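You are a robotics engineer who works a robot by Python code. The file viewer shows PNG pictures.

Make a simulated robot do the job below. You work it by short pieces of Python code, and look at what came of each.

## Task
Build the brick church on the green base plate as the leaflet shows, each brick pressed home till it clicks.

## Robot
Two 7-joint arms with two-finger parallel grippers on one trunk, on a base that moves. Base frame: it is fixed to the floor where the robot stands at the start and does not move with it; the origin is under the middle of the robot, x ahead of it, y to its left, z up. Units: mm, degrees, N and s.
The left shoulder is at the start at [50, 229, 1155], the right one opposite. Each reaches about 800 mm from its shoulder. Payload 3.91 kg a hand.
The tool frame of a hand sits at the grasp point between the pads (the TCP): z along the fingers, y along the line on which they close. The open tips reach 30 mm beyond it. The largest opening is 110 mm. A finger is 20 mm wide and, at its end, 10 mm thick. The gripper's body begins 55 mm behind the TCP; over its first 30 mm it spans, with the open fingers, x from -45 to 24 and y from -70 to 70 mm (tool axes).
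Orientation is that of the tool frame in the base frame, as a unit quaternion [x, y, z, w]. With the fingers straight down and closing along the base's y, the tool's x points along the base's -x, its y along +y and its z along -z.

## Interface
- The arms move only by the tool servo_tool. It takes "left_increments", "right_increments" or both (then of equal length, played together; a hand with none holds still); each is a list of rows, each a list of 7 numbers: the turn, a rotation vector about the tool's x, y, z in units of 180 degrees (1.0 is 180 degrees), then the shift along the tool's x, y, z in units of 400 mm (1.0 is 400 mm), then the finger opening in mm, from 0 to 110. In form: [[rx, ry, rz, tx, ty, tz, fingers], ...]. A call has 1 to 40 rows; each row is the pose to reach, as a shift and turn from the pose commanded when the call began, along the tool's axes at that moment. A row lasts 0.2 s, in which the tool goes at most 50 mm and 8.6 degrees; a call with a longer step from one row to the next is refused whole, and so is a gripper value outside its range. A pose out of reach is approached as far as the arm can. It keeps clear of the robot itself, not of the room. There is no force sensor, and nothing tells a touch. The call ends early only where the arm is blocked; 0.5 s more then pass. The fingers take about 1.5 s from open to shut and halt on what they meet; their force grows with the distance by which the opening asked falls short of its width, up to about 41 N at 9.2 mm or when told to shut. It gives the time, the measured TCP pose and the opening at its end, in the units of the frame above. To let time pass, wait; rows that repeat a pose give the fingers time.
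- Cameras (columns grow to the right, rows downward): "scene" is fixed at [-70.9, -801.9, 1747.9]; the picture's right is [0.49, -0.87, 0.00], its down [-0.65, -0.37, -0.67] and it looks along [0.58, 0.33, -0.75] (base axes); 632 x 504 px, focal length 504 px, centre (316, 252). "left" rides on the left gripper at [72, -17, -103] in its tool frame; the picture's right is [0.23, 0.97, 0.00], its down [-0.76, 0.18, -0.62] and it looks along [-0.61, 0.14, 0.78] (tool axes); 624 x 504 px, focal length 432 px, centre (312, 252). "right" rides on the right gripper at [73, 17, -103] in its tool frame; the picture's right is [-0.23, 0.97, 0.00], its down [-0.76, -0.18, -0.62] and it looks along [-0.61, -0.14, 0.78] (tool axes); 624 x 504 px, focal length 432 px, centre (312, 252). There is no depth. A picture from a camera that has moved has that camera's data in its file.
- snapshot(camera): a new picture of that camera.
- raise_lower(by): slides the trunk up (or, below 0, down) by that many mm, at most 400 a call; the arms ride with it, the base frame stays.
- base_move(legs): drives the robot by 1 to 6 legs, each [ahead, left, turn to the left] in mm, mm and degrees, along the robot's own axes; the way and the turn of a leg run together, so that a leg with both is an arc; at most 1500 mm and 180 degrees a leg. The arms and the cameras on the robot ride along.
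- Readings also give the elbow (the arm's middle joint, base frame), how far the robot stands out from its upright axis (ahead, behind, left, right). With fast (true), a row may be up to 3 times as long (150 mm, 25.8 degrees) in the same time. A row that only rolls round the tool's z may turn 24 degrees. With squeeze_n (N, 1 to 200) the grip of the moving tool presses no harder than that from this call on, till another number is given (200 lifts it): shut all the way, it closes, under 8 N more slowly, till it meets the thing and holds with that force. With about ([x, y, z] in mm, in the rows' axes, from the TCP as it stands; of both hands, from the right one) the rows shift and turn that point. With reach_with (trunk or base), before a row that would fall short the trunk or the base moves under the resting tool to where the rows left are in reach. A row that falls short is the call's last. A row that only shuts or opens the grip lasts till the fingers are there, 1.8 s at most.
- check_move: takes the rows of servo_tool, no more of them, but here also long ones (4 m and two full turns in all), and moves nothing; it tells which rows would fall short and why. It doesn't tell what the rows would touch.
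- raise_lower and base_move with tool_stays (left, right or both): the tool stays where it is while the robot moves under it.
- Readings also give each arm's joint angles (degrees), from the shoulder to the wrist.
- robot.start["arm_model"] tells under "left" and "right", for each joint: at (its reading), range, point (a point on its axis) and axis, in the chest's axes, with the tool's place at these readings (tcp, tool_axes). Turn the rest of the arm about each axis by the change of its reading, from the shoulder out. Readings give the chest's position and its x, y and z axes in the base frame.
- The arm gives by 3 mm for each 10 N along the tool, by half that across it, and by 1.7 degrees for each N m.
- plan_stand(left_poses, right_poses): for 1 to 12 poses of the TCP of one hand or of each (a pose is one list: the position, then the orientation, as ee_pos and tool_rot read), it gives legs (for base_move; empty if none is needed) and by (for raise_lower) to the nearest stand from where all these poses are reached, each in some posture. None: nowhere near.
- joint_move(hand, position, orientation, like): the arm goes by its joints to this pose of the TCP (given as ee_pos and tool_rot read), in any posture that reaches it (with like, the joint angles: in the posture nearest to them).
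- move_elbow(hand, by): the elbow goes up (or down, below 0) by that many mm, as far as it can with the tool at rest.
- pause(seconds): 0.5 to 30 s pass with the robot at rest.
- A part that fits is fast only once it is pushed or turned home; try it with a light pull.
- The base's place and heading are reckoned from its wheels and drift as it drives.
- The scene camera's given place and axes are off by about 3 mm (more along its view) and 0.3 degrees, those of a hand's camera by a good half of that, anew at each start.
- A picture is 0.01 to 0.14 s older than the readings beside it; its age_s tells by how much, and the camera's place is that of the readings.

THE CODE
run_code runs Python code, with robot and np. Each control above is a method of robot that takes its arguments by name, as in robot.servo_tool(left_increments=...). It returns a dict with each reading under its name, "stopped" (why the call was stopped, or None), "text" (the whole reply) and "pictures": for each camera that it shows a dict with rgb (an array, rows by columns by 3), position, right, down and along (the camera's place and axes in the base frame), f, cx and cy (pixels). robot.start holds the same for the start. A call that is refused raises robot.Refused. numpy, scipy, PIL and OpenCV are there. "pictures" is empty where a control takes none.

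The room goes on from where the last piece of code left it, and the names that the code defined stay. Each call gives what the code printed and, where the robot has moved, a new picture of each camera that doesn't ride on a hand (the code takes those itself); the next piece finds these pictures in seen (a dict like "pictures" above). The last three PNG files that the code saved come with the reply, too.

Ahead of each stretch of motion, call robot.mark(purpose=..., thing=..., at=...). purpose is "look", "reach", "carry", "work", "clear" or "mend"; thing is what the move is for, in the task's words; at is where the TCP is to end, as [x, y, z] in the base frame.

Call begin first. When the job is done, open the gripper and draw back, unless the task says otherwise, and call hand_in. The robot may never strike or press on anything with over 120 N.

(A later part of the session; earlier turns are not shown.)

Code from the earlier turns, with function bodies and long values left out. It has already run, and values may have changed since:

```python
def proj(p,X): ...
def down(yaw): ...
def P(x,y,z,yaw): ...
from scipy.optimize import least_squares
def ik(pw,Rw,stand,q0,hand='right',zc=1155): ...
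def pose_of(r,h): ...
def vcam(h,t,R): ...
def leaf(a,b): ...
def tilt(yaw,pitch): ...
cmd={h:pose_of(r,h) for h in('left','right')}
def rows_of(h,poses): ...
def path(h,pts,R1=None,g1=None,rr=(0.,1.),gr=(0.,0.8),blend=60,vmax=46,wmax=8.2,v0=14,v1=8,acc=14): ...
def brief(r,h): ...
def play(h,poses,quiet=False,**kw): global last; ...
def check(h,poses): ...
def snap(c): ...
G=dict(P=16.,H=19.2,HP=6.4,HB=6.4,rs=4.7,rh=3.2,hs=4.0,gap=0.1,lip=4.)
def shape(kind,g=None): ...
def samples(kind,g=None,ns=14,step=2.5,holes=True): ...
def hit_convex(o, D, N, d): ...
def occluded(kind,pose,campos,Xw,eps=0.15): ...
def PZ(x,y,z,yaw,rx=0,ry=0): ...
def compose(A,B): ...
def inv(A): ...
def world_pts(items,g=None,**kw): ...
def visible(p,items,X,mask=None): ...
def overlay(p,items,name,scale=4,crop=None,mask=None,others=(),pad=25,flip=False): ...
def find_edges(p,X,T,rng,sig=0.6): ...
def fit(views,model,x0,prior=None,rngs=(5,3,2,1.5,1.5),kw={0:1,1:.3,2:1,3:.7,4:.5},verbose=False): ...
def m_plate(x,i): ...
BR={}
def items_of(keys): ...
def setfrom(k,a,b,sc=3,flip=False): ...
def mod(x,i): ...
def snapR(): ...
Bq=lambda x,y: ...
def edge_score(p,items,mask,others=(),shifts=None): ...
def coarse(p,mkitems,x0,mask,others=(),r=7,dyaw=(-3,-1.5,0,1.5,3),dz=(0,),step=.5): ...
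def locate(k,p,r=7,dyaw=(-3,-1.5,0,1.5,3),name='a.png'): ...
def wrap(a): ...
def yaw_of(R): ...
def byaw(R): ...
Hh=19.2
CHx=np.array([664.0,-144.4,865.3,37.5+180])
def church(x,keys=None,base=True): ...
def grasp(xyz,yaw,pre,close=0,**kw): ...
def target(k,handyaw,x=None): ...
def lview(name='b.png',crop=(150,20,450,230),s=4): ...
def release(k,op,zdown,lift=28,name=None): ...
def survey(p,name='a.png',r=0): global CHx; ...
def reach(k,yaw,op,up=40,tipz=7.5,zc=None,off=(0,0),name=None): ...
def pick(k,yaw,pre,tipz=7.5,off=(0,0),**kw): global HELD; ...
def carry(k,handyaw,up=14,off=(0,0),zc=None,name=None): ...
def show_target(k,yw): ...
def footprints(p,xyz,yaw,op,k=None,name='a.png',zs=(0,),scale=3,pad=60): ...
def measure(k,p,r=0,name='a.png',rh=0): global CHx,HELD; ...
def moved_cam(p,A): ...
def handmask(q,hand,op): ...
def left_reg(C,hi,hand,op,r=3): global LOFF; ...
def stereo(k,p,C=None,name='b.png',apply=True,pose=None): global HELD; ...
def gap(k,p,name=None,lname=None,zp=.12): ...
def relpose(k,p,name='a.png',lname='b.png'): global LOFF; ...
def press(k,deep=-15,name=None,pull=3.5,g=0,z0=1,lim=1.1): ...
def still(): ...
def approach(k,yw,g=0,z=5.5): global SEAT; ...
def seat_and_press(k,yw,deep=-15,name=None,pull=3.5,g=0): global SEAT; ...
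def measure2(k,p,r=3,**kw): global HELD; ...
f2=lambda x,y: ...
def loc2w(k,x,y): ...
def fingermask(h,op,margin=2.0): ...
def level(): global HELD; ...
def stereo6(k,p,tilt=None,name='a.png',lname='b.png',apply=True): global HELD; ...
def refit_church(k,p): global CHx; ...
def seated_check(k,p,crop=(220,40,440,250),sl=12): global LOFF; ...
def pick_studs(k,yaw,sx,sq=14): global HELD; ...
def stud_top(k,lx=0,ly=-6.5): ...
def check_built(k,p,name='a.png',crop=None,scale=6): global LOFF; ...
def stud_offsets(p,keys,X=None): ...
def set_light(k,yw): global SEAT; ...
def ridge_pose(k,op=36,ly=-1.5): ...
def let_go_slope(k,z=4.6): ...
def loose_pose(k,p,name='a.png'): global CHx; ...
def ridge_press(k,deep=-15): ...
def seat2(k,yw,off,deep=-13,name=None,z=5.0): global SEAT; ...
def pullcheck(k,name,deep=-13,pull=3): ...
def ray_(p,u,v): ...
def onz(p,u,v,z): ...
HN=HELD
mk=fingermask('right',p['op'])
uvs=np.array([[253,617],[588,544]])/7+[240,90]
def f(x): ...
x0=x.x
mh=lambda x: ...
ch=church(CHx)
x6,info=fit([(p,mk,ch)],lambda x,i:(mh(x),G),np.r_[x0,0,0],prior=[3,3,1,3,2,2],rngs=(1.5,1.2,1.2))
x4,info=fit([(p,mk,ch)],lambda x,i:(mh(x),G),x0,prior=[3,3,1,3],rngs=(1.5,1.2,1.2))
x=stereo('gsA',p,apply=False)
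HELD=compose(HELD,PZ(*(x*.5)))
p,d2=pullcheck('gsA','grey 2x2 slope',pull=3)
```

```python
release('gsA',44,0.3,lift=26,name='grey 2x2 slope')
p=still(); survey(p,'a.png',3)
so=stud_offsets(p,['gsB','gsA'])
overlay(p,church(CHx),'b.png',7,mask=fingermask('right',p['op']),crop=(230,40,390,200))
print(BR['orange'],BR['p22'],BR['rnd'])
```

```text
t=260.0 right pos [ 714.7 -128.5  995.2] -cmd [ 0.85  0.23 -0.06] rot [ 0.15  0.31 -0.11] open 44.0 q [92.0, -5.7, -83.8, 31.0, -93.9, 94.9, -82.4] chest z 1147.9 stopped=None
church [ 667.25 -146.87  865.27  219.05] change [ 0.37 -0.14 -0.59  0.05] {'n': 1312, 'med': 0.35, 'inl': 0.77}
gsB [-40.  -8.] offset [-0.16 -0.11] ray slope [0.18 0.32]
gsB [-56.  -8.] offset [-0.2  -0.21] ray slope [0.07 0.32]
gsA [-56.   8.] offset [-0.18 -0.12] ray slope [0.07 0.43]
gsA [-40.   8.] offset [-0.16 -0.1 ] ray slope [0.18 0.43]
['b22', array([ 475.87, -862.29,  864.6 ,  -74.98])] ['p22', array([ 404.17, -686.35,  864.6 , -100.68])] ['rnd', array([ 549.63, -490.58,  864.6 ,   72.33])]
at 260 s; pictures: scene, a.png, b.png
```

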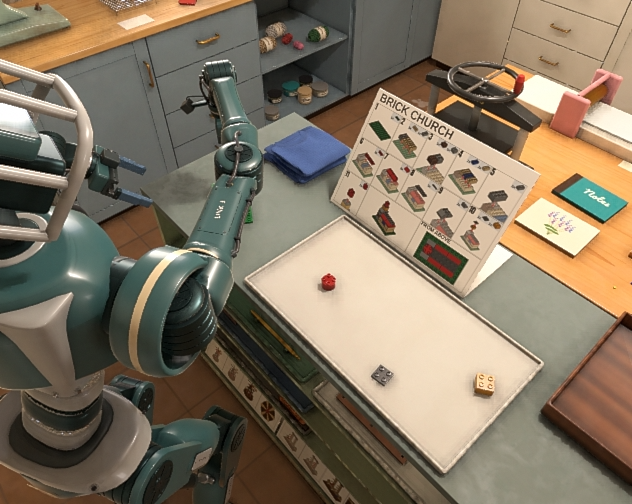

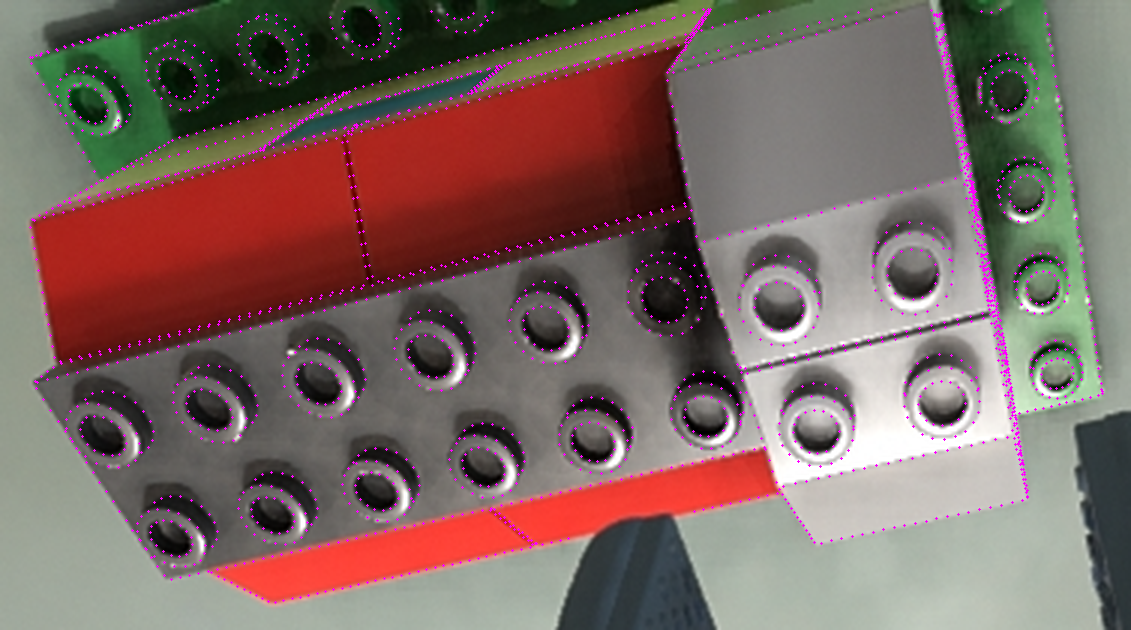

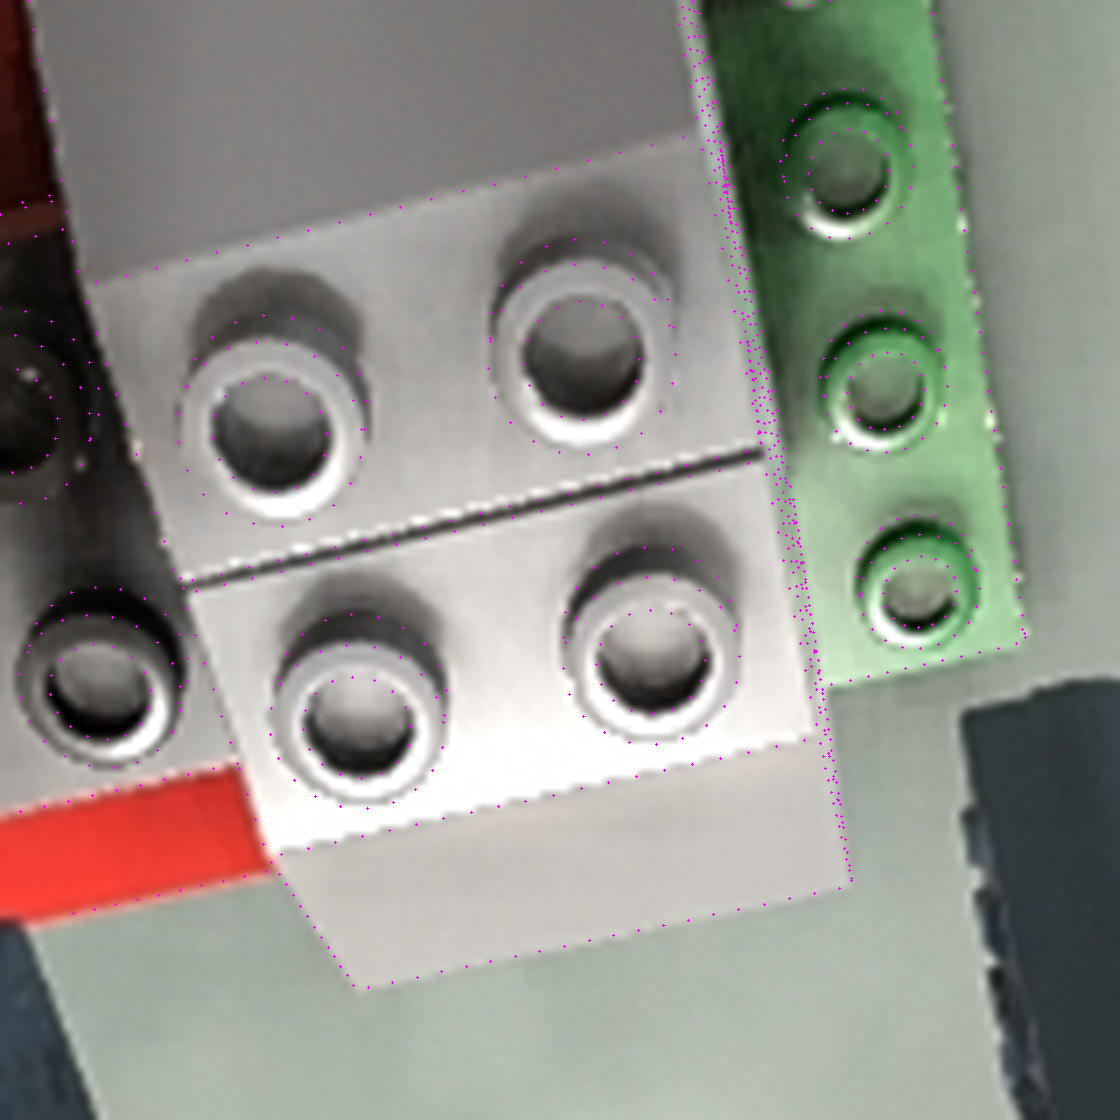

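```python
b=BR['orange'][1]
r=reach('orange',b[3],44,up=36,tipz=7.5,zc=cmd['right'][0][2]+10,name='orange 2x2 brick')
p=still(); b=locate('orange',p,dyaw=(-6,-4,-2,0,2,4,6))
HELD=compose(inv((np.array([b[0],b[1],b[2]+37.5]),down(b[3]))),PZ(*b))
t,R=target('orange',-51);print(t,yaw_of(R))
p0=cmd['right'][0]
pl=path('right',[np.r_[p0[:2],t[2]+40],np.r_[t[:2],t[2]+40],t+[0,0,14]],R,rr=(.08,.88),blend=30,v0=10,v1=6)
print(check('right',pl))
footprints(p,np.r_[b[:2],b[2]+37.5],b[3],39,'orange',name='b.png')
```

```text
t=265.2 right pos [ 476.  -861.9  938.4] -cmd [0.13 0.39 0.3 ] rot [ 0.04 -0.32  0.19] open 44.0 q [79.9, 103.5, -87.5, 74.4, -85.7, 83.4, -124.8] chest z 1149.9 stopped=None
orange [ 476.07 -860.23  864.42  -75.05] moved [ 0.2   2.07 -0.18 -0.06] {'n': 174, 'med': 0.29, 'inl': 0.84}
[ 704.52 -116.63  979.57] -50.94797723439462
every row is in reach
at 265 s; pictures: scene, a.png, b.png
```

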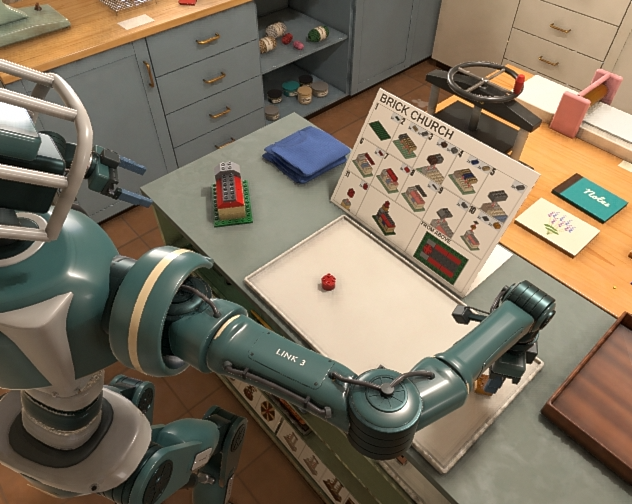

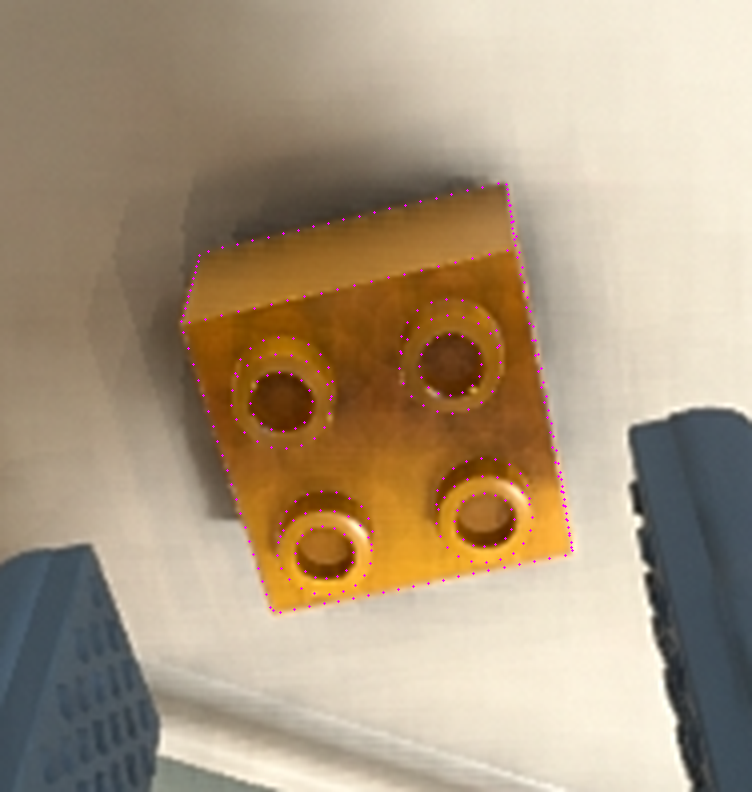

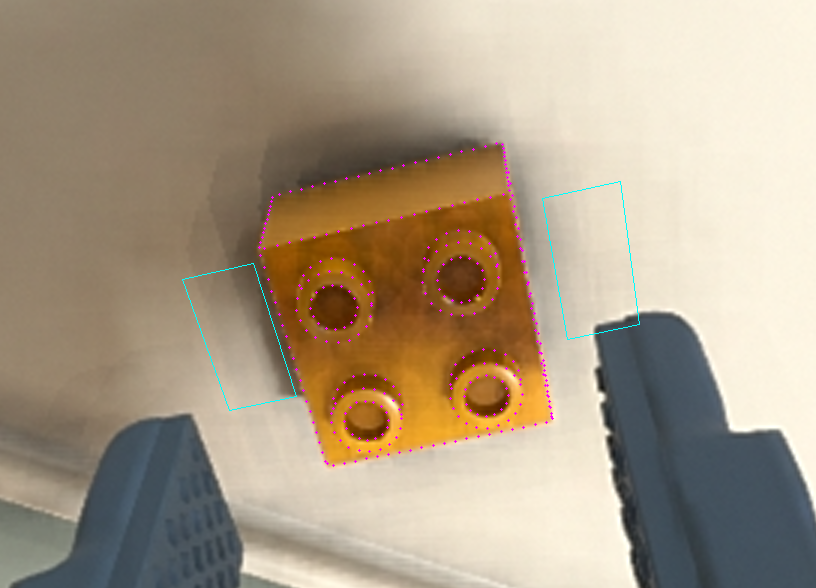

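```python
pick('orange', b[3], 39, tipz=7.5)
HN=HELD
r=carry('orange',-51,up=14,zc=t[2]+42,name='orange 2x2 brick')
p=still(); print(p['op']); measure2('orange',p,r=4,rh=2)
overlay(p,church(CHx)+[('b22',compose(p['cmd'],HELD))],'c.png',6,mask=fingermask('right',p['op']),crop=(230,70,410,250))
```

```text
t=266.7 right pos [ 476.1 -859.6  902.3] -cmd [0.03 0.63 0.38] rot [ 0.04 -0.32  0.25] open 30.3 q [77.6, 102.4, -92.6, 73.8, -83.2, 76.4, -124.9] chest z 1149.9 stopped=None
t=271.6 right pos [ 704.5 -116.6  993.7] -cmd [-0.02  0.03  0.13] rot [-0.05 -0.1   0.02] open 30.2 q [90.7, -5.6, -81.8, 34.7, -96.5, 95.1, -79.3] chest z 1152.5 stopped=None
30.2
held change [-0.41  0.11  0.15  0.37] free tilt [-0.3   0.03] {'n': 141, 'med': 0.2, 'inl': 0.87}
church [ 668.14 -146.22  865.38  219.08] change [0.9  0.66 0.11 0.03] tilt [-0.04 -0.2 ] {'n': 1211, 'med': 0.29, 'inl': 0.8}
stereo change [-0.08  0.03  0.14 -0.01] {'n': 211, 'med': 0.25, 'inl': 0.82} left alone dz [1.32] left reg {'n': 586, 'med': 0.42, 'inl': 0.71}
at 272 s; pictures: scene, a.png, b.png, c.png
```

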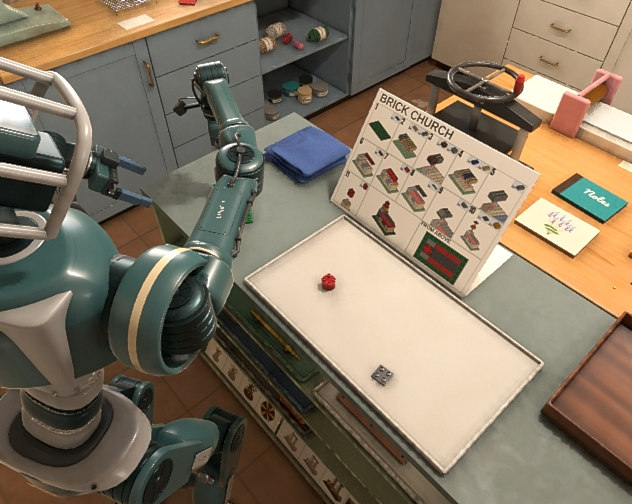

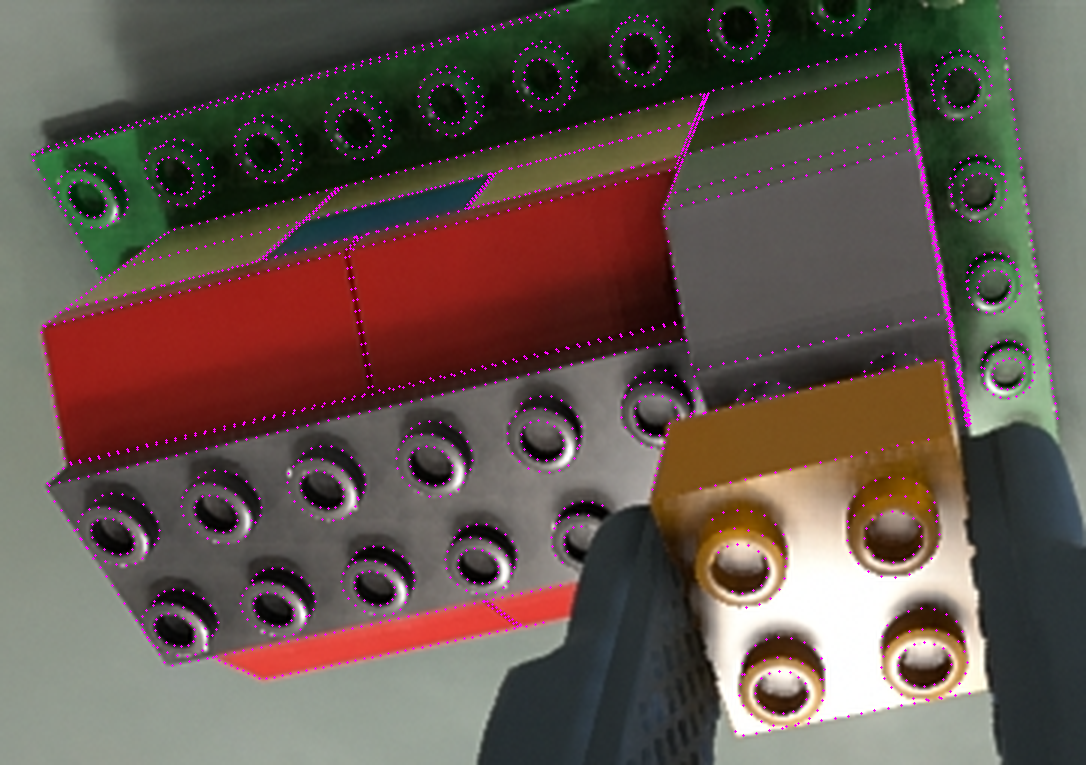

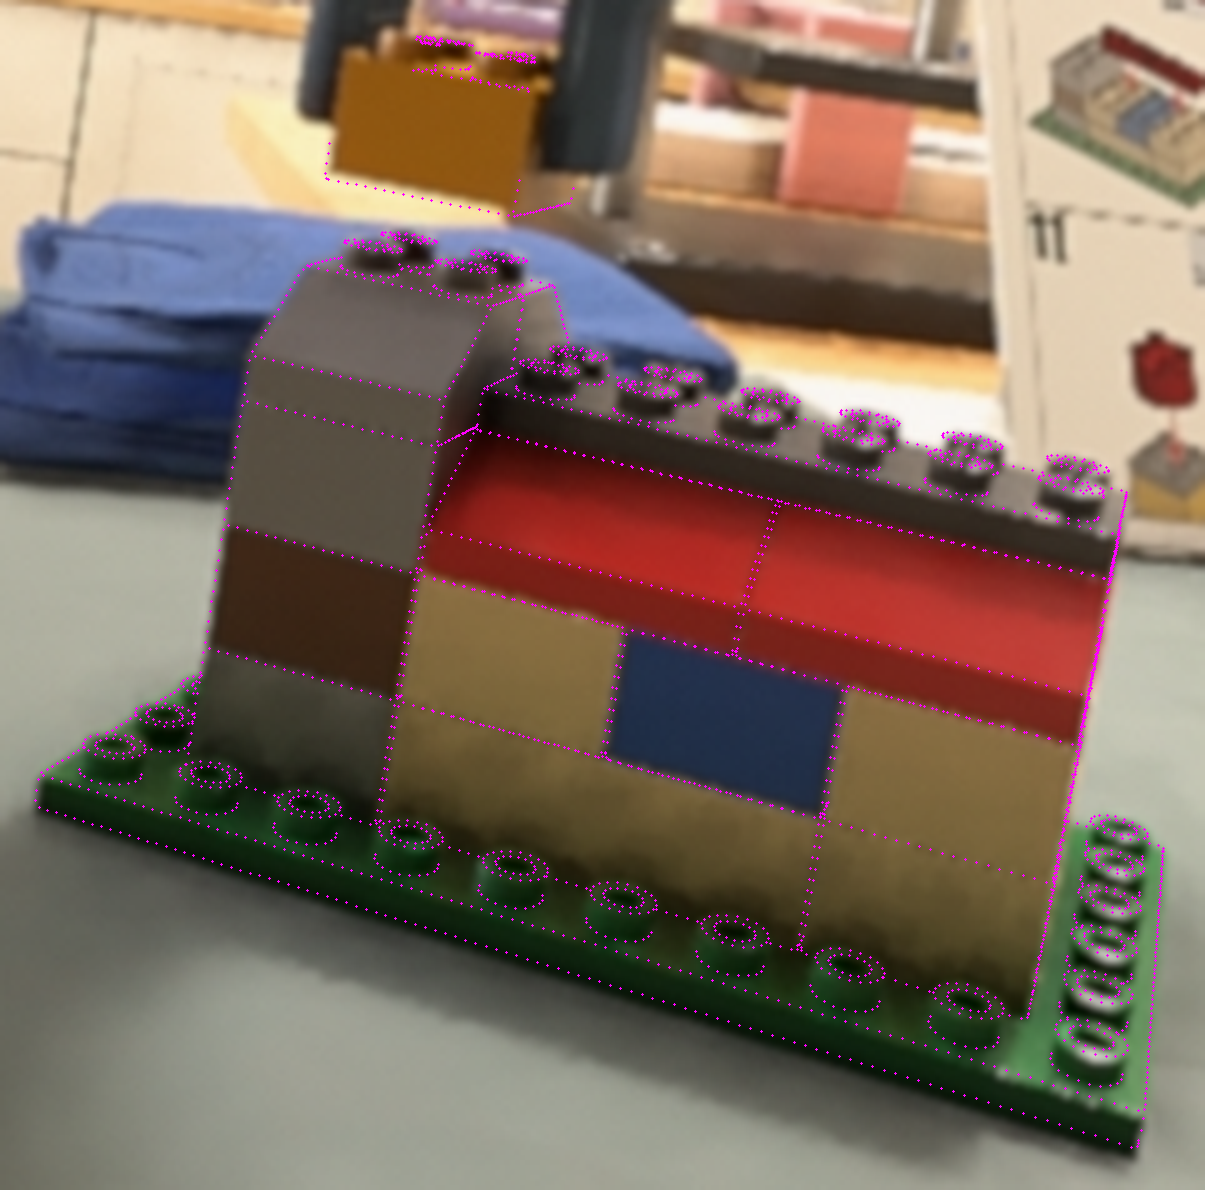

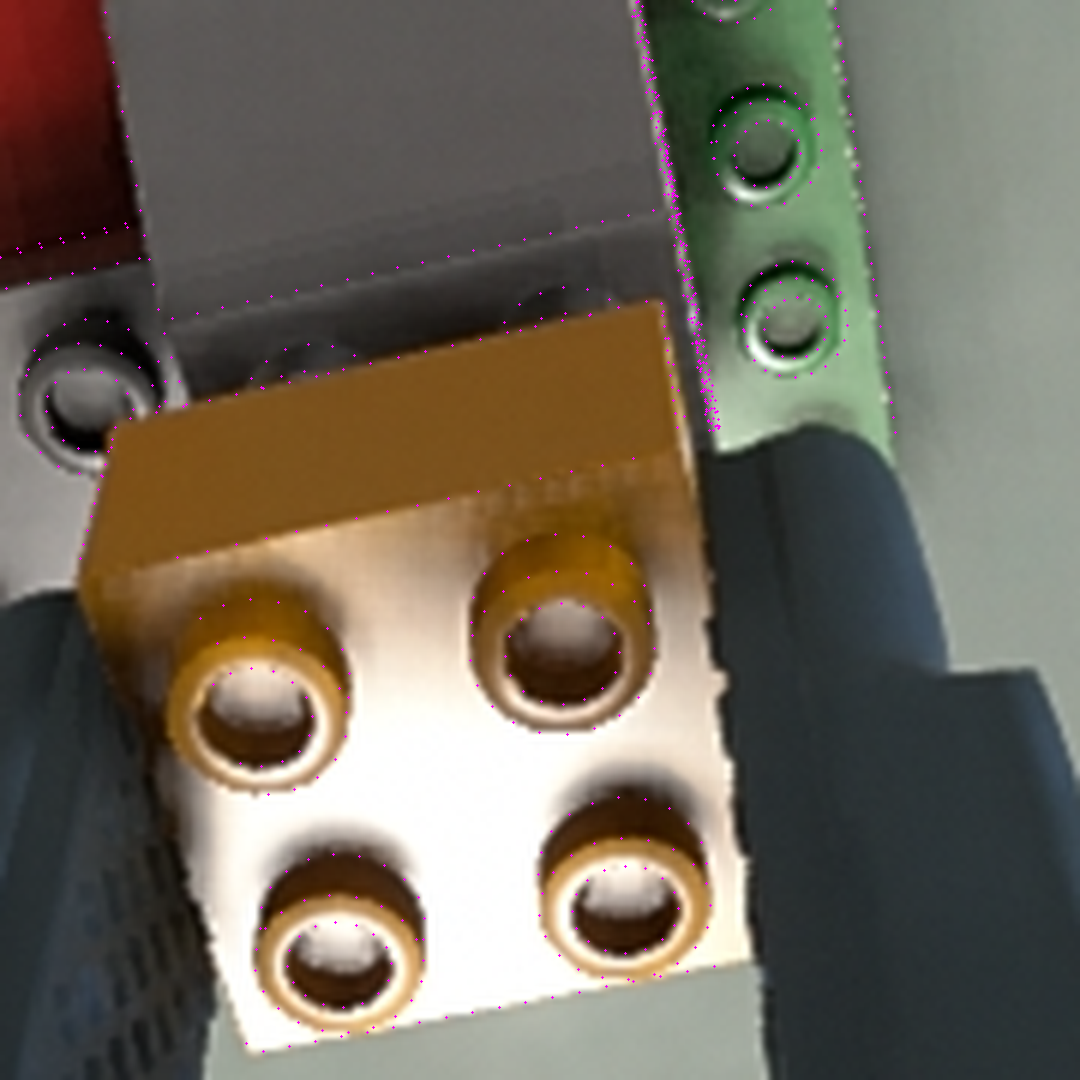

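```python
def fixz(k,p,dz):
    global HELD
    hp=compose(p['cmd'],HELD);mh=lambda x:[(BR[k][0],compose(hp,PZ(x[0],x[1],dz,x[2])))]
    x,info=fit([(p,fingermask('right',p['op']),church(CHx))],lambda x,i:(mh(x),G),np.zeros(3),rngs=(2,1.5,1.2))
    print('fixz',x,info);HELD=compose(HELD,PZ(x[0],x[1],dz,x[2]))
fixz('orange',p,.5)
d=seat2('orange',-51,(0,0),-13,'orange 2x2 brick',z=5.5)
lview('l.png',(260,130,410,270),7)
```

```text
fixz [-0.3   0.1  -0.14] {'n': 142, 'med': 0.22, 'inl': 0.87}
church again [-0.76  0.35 -0.53 -0.2 ] {'n': 1181, 'med': 0.25, 'inl': 0.82}
t=274.2 right pos [ 704.7 -115.7  979.7] -cmd [-0.34  0.77 14.27] rot [ 0.16 -0.46 -0.1 ] open 30.2 q [89.2, -6.1, -82.4, 33.5, -97.0, 93.3, -79.7] chest z 1153.0 stopped=None
gap XYZ [-0.32 -0.23  0.18] yaw -0.14 tilt [0.25 0.03] | slip [-0.05 -0.12 -0.02] | church shift [ -0.61  -0.9  -12.82   0.32  -0.11  -0.45] 0.9 0.82
at 274 s; pictures: scene, a.png, l.png
```

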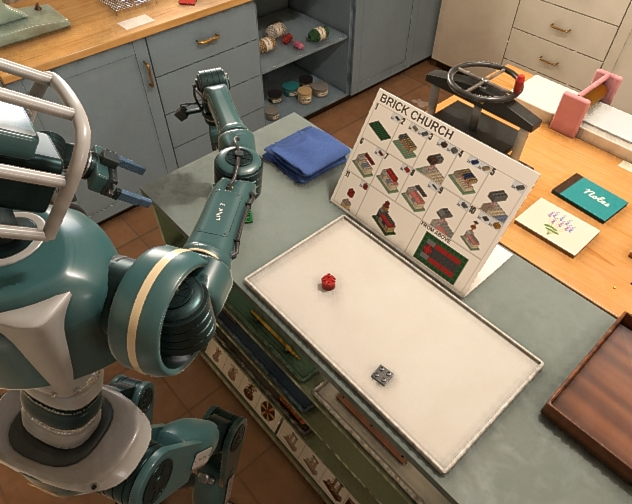

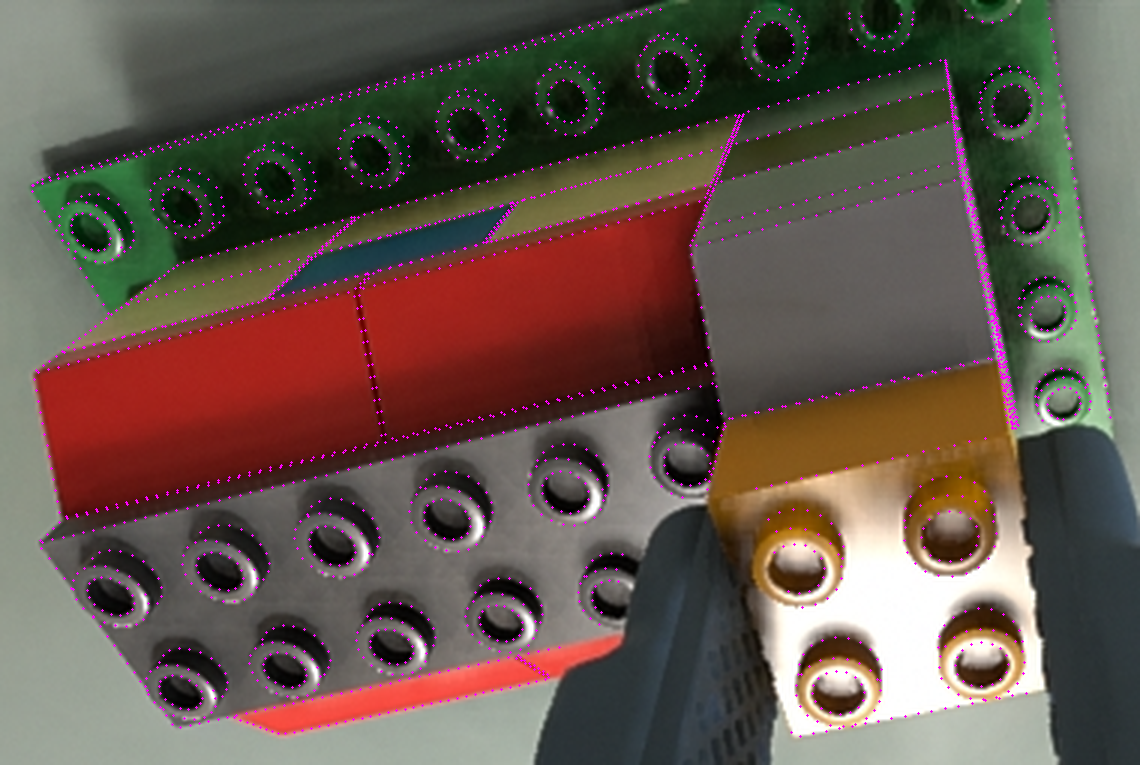

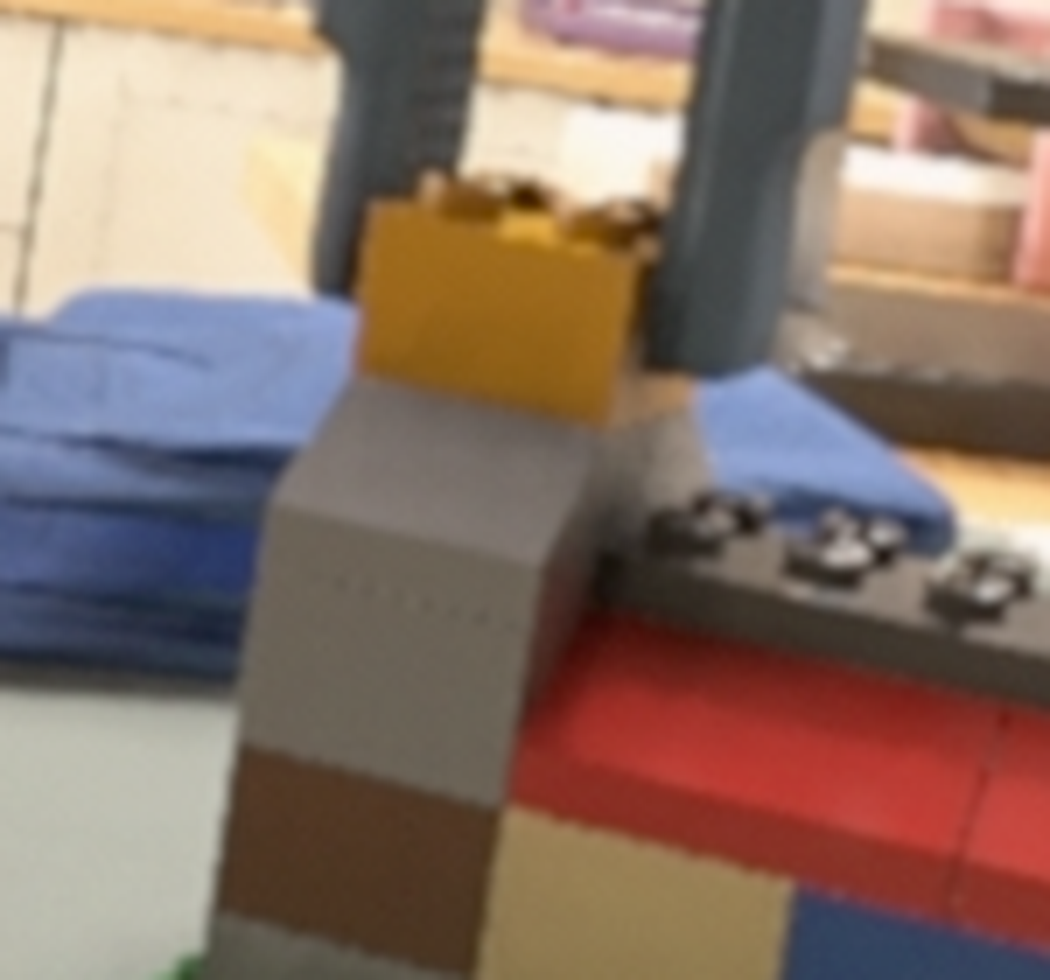

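```python
p,d2=pullcheck('orange','orange 2x2 brick',pull=3)
if d2[2]<d[2]+.4:
    release('orange',44,0.2,lift=26,name='orange 2x2 brick')
    p=still(); survey(p,'a.png',3)
    so=stud_offsets(p,['orange','p26'])
    lview('l.png',(260,130,410,270),7)
```

```text
t=275.2 right pos [ 705.2 -115.7  980.2] -cmd [ 0.16  0.77 -1.23] rot [ 0.   -0.26 -0.2 ] open 30.2 q [89.5, -5.9, -82.4, 34.0, -96.8, 93.7, -79.2] chest z 1152.5 stopped=None
gap XYZ [-0.35 -0.17  0.2 ] yaw 0.07 tilt [-0.25  0.11] | slip [-0.04 -0.11 -0.02] | church shift [-0.15 -0.37  2.71  0.12 -0.03  0.08] 0.91 0.82
t=276.8 right pos [ 705.7 -115.9 1004. ] -cmd [ 0.66  0.57 -0.43] rot [ 0.   -0.26 -0.2 ] open 44.4 q [91.8, -6.0, -81.6, 33.6, -95.9, 95.8, -79.5] chest z 1152.7 stopped=None
church [ 667.82 -145.66  866.02  218.94] change [0.44 0.21 1.17 0.06] {'n': 1459, 'med': 0.35, 'inl': 0.72}
orange [-56.  -8.] offset [-0.47 -0.17] ray slope [0.08 0.45]
orange [-56.   8.] offset [-0.47 -0.47] ray slope [0.08 0.56]
orange [-40.  -8.] offset [-0.58 -0.26] ray slope [0.19 0.45]
orange [-40.   8.] offset [-0.53 -0.43] ray slope [0.19 0.56]
p26 [-24.  -8.] offset [-0.1  -0.26] ray slope [0.25 0.37]
p26 [-8. -8.] offset [-0.05 -0.  ] ray slope [0.34 0.37]
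p26 [ 8. -8.] offset [-0.12  0.01] ray slope [0.43 0.37]
p26 [8. 8.] offset [-0.09 -0.05] ray slope [0.43 0.46]
p26 [24. -8.] offset [-0.09 -0.04] ray slope [0.53 0.37]
p26 [24.  8.] offset [-0.05 -0.  ] ray slope [0.53 0.46]
p26 [40. -8.] offset [-0.02  0.  ] ray slope [0.62 0.37]
p26 [40.  8.] offset [ 0. -0.] ray slope [0.62 0.46]
p26 [56. -8.] offset [0.07 0.03] ray slope [0.71 0.37]
p26 [56.  8.] offset [ 0.07 -0.04] ray slope [0.71 0.46]
at 277 s; pictures: scene, a.png, l.png
```

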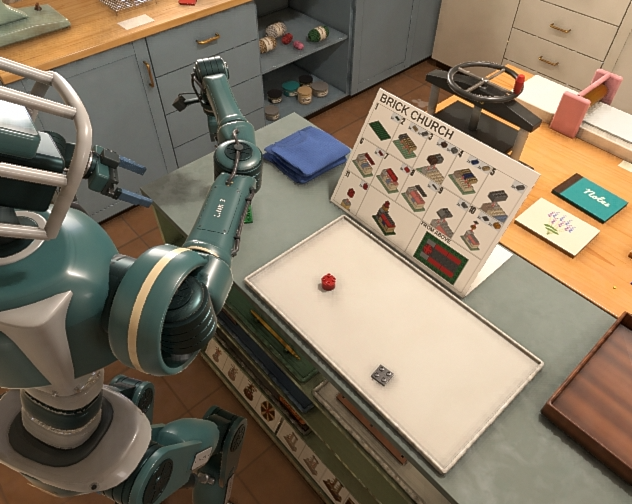

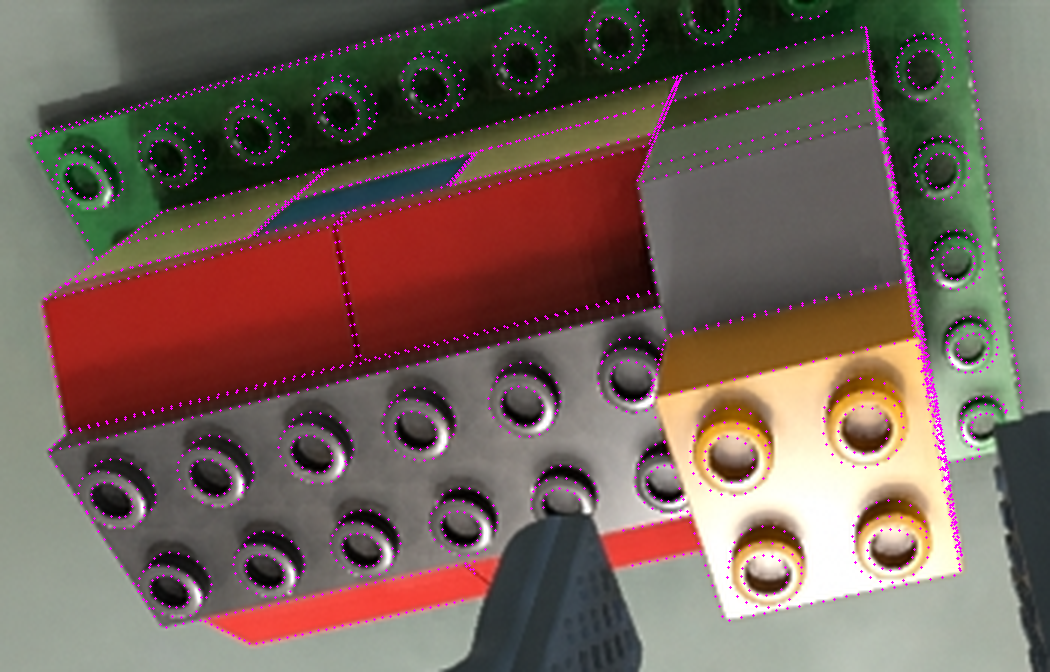

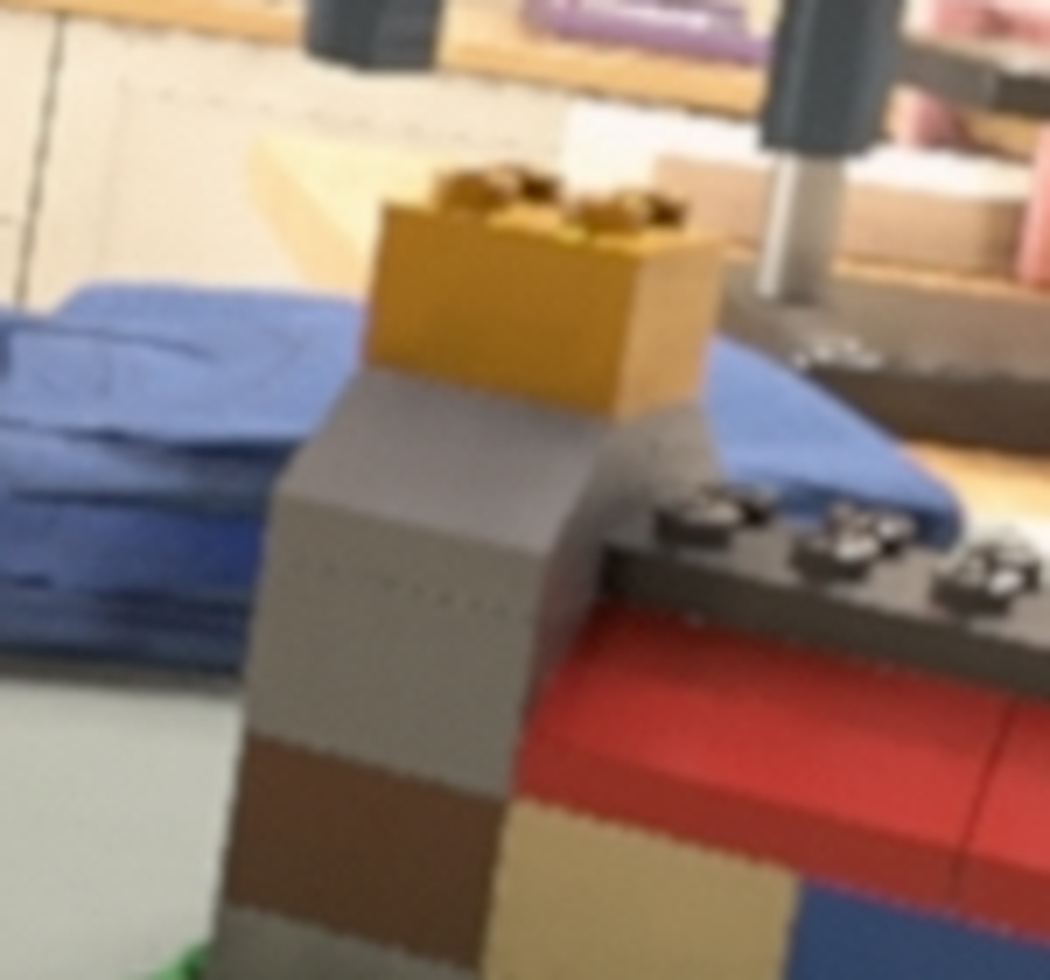

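```python
def survey6(p,name=None):
    mk=fingermask('right',p['op'])
    x,info=fit([(p,mk,[])],lambda x,i:(church(x),G),np.r_[CHx,0,0],prior=[9,9,9,9,2,2],rngs=(3,2,1.5,1.2,1.2))
    print(x,info)
    if name: overlay(p,church(x),name,3,mask=mk,pad=10)
    return x
x6=survey6(p)
so=stud_offsets(p,['orange','p26'],X=x6)
```

```text
[ 667.62 -145.89  866.01  218.82    0.04   -0.41] {'n': 1489, 'med': 0.29, 'inl': 0.79}
orange [-56.  -8.] offset [-0.01 -0.07] ray slope [0.06 0.45]
orange [-56.   8.] offset [-0.06 -0.34] ray slope [0.06 0.56]
orange [-40.  -8.] offset [-0.1  -0.15] ray slope [0.18 0.45]
orange [-40.   8.] offset [-0.09 -0.33] ray slope [0.18 0.56]
p26 [-24.  -8.] offset [ 0.14 -0.24] ray slope [0.24 0.37]
p26 [-8. -8.] offset [0.18 0.01] ray slope [0.33 0.37]
p26 [ 8. -8.] offset [0.07 0.01] ray slope [0.42 0.37]
p26 [8. 8.] offset [ 0.06 -0.05] ray slope [0.42 0.46]
p26 [24. -8.] offset [ 0.03 -0.05] ray slope [0.52 0.37]
p26 [24.  8.] offset [ 0.02 -0.03] ray slope [0.52 0.46]
p26 [40. -8.] offset [ 0.02 -0.01] ray slope [0.61 0.37]
p26 [40.  8.] offset [ 0.   -0.05] ray slope [0.61 0.46]
p26 [56. -8.] offset [0.   0.01] ray slope [0.7  0.37]
p26 [56.  8.] offset [-0.04 -0.1 ] ray slope [0.7  0.46]
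at 277 s; pictures: none, as the robot has not moved
```

```python
b=BR['p22'][1]
r=reach('p22',b[3],44,up=22,tipz=2,zc=cmd['right'][0][2]+8,name='dark grey 2x2 plate')
p=still(); b=locate('p22',p,dyaw=(-6,-4,-2,0,2,4,6))
mk=fingermask('right',p['op']);mi=lambda x:[('p22',PZ(*x))]
x,info=fit([(p,mk,[])],lambda x,i:(mi(x),G),b,prior=[9,9,9,9],rngs=(1.5,1.2,1.2));print(x,info)
HELD=compose(inv((np.array([b[0],b[1],b[2]+32]),down(b[3]))),PZ(*b))
t,R=target('p22',-51);print(t,yaw_of(R))
p0=cmd['right'][0]
pl=path('right',[np.r_[p0[:2],t[2]+40],np.r_[t[:2],t[2]+40],t+[0,0,14]],R,rr=(.08,.88),blend=30,v0=10,v1=6)
print(check('right',pl))
footprints(p,np.r_[b[:2],b[2]+32],b[3],39,'p22',name='b.png')
```

```text
t=280.8 right pos [ 404.5 -686.2  918.9] -cmd [0.33 0.15 0.3 ] rot [ 0.07 -0.09  0.13] open 44.4 q [83.6, 119.9, -95.5, 122.4, -93.1, 78.9, -67.2] chest z 1153.4 stopped=None
p22 [ 403.85 -684.81  864.8  -101.54] moved [-0.32  1.55  0.2  -0.86] {'n': 148, 'med': 0.2, 'inl': 0.93}
[ 403.9  -684.71  865.03 -101.52] {'n': 148, 'med': 0.2, 'inl': 0.95}
[ 705.16 -115.49  994.02] -51.05821052421129
every row is in reach
at 281 s; pictures: scene, a.png, b.png
```

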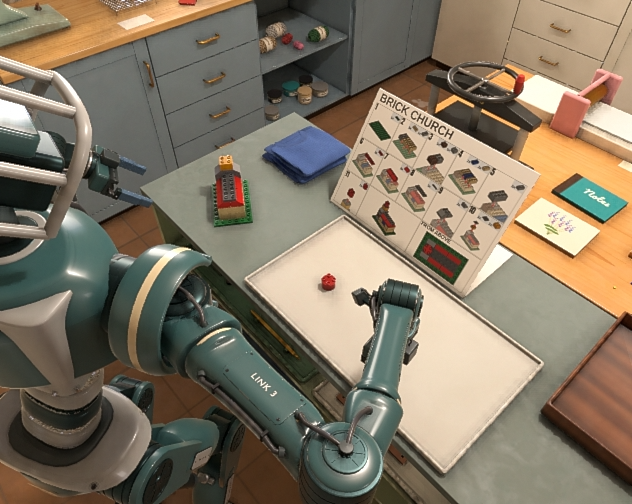

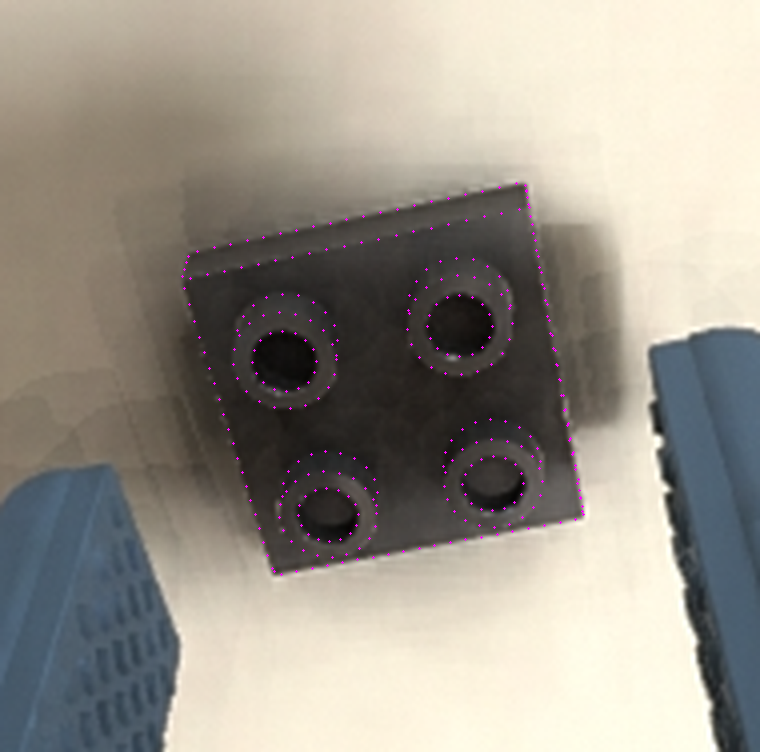

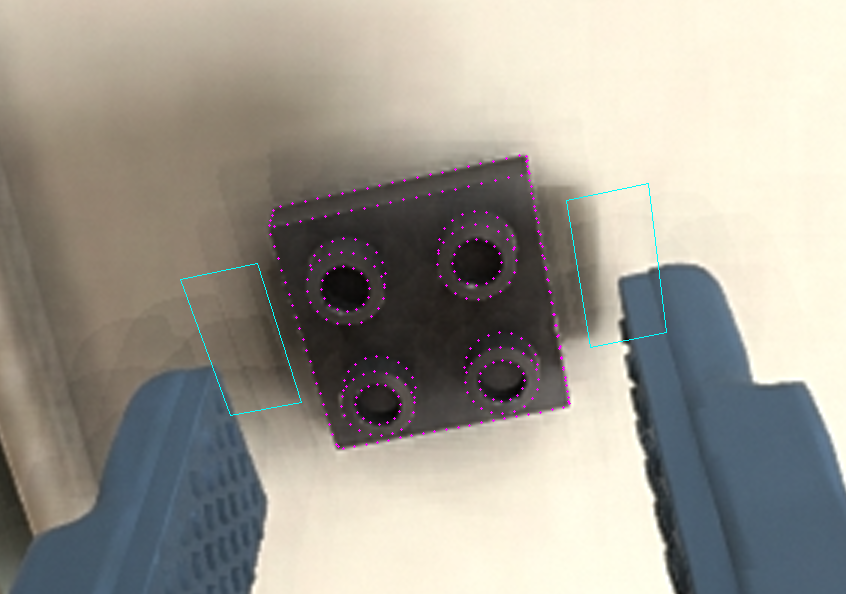

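```python
BR['p22'][1]=b=x
pick('p22', b[3], 39, tipz=1.8)
HN=HELD
r=carry('p22',-51,up=14,zc=t[2]+40,name='dark grey 2x2 plate')
p=still(); print(p['op']); measure2('p22',p,r=4,rh=2)
overlay(p,church(CHx)+[('p22',compose(p['cmd'],HELD))],'c.png',6,mask=fingermask('right',p['op']),crop=(230,70,410,250))
```

```text
t=282.1 right pos [ 403.6 -684.4  895.8] -cmd [-0.3   0.31 -1.03] rot [ 0.07 -0.09 -0.08] open 30.4 q [82.3, 118.9, -99.1, 122.0, -95.2, 74.7, -65.3] chest z 1153.4 stopped=None
t=286.5 right pos [ 704.7 -114.1 1007.1] -cmd [-0.46  1.39 -0.72] rot [-0.35 -0.21  0.13] open 30.3 q [93.6, -7.1, -83.9, 31.7, -93.2, 96.0, -80.6] chest z 1145.7 stopped=None
30.3
held change [-0.23  0.06 -0.2   0.26] free tilt [0.09 0.04] {'n': 137, 'med': 0.15, 'inl': 0.93}
church [ 668.19 -146.42  865.9   218.66] change [ 0.37 -0.76 -0.12 -0.29] tilt [-0.18 -0.08] {'n': 1249, 'med': 0.25, 'inl': 0.82}
stereo change [ 0.07 -0.02 -0.12 -0.01] {'n': 197, 'med': 0.22, 'inl': 0.91} left alone dz [1.21] left reg {'n': 645, 'med': 0.47, 'inl': 0.64}
at 287 s; pictures: scene, a.png, b.png, c.png
```

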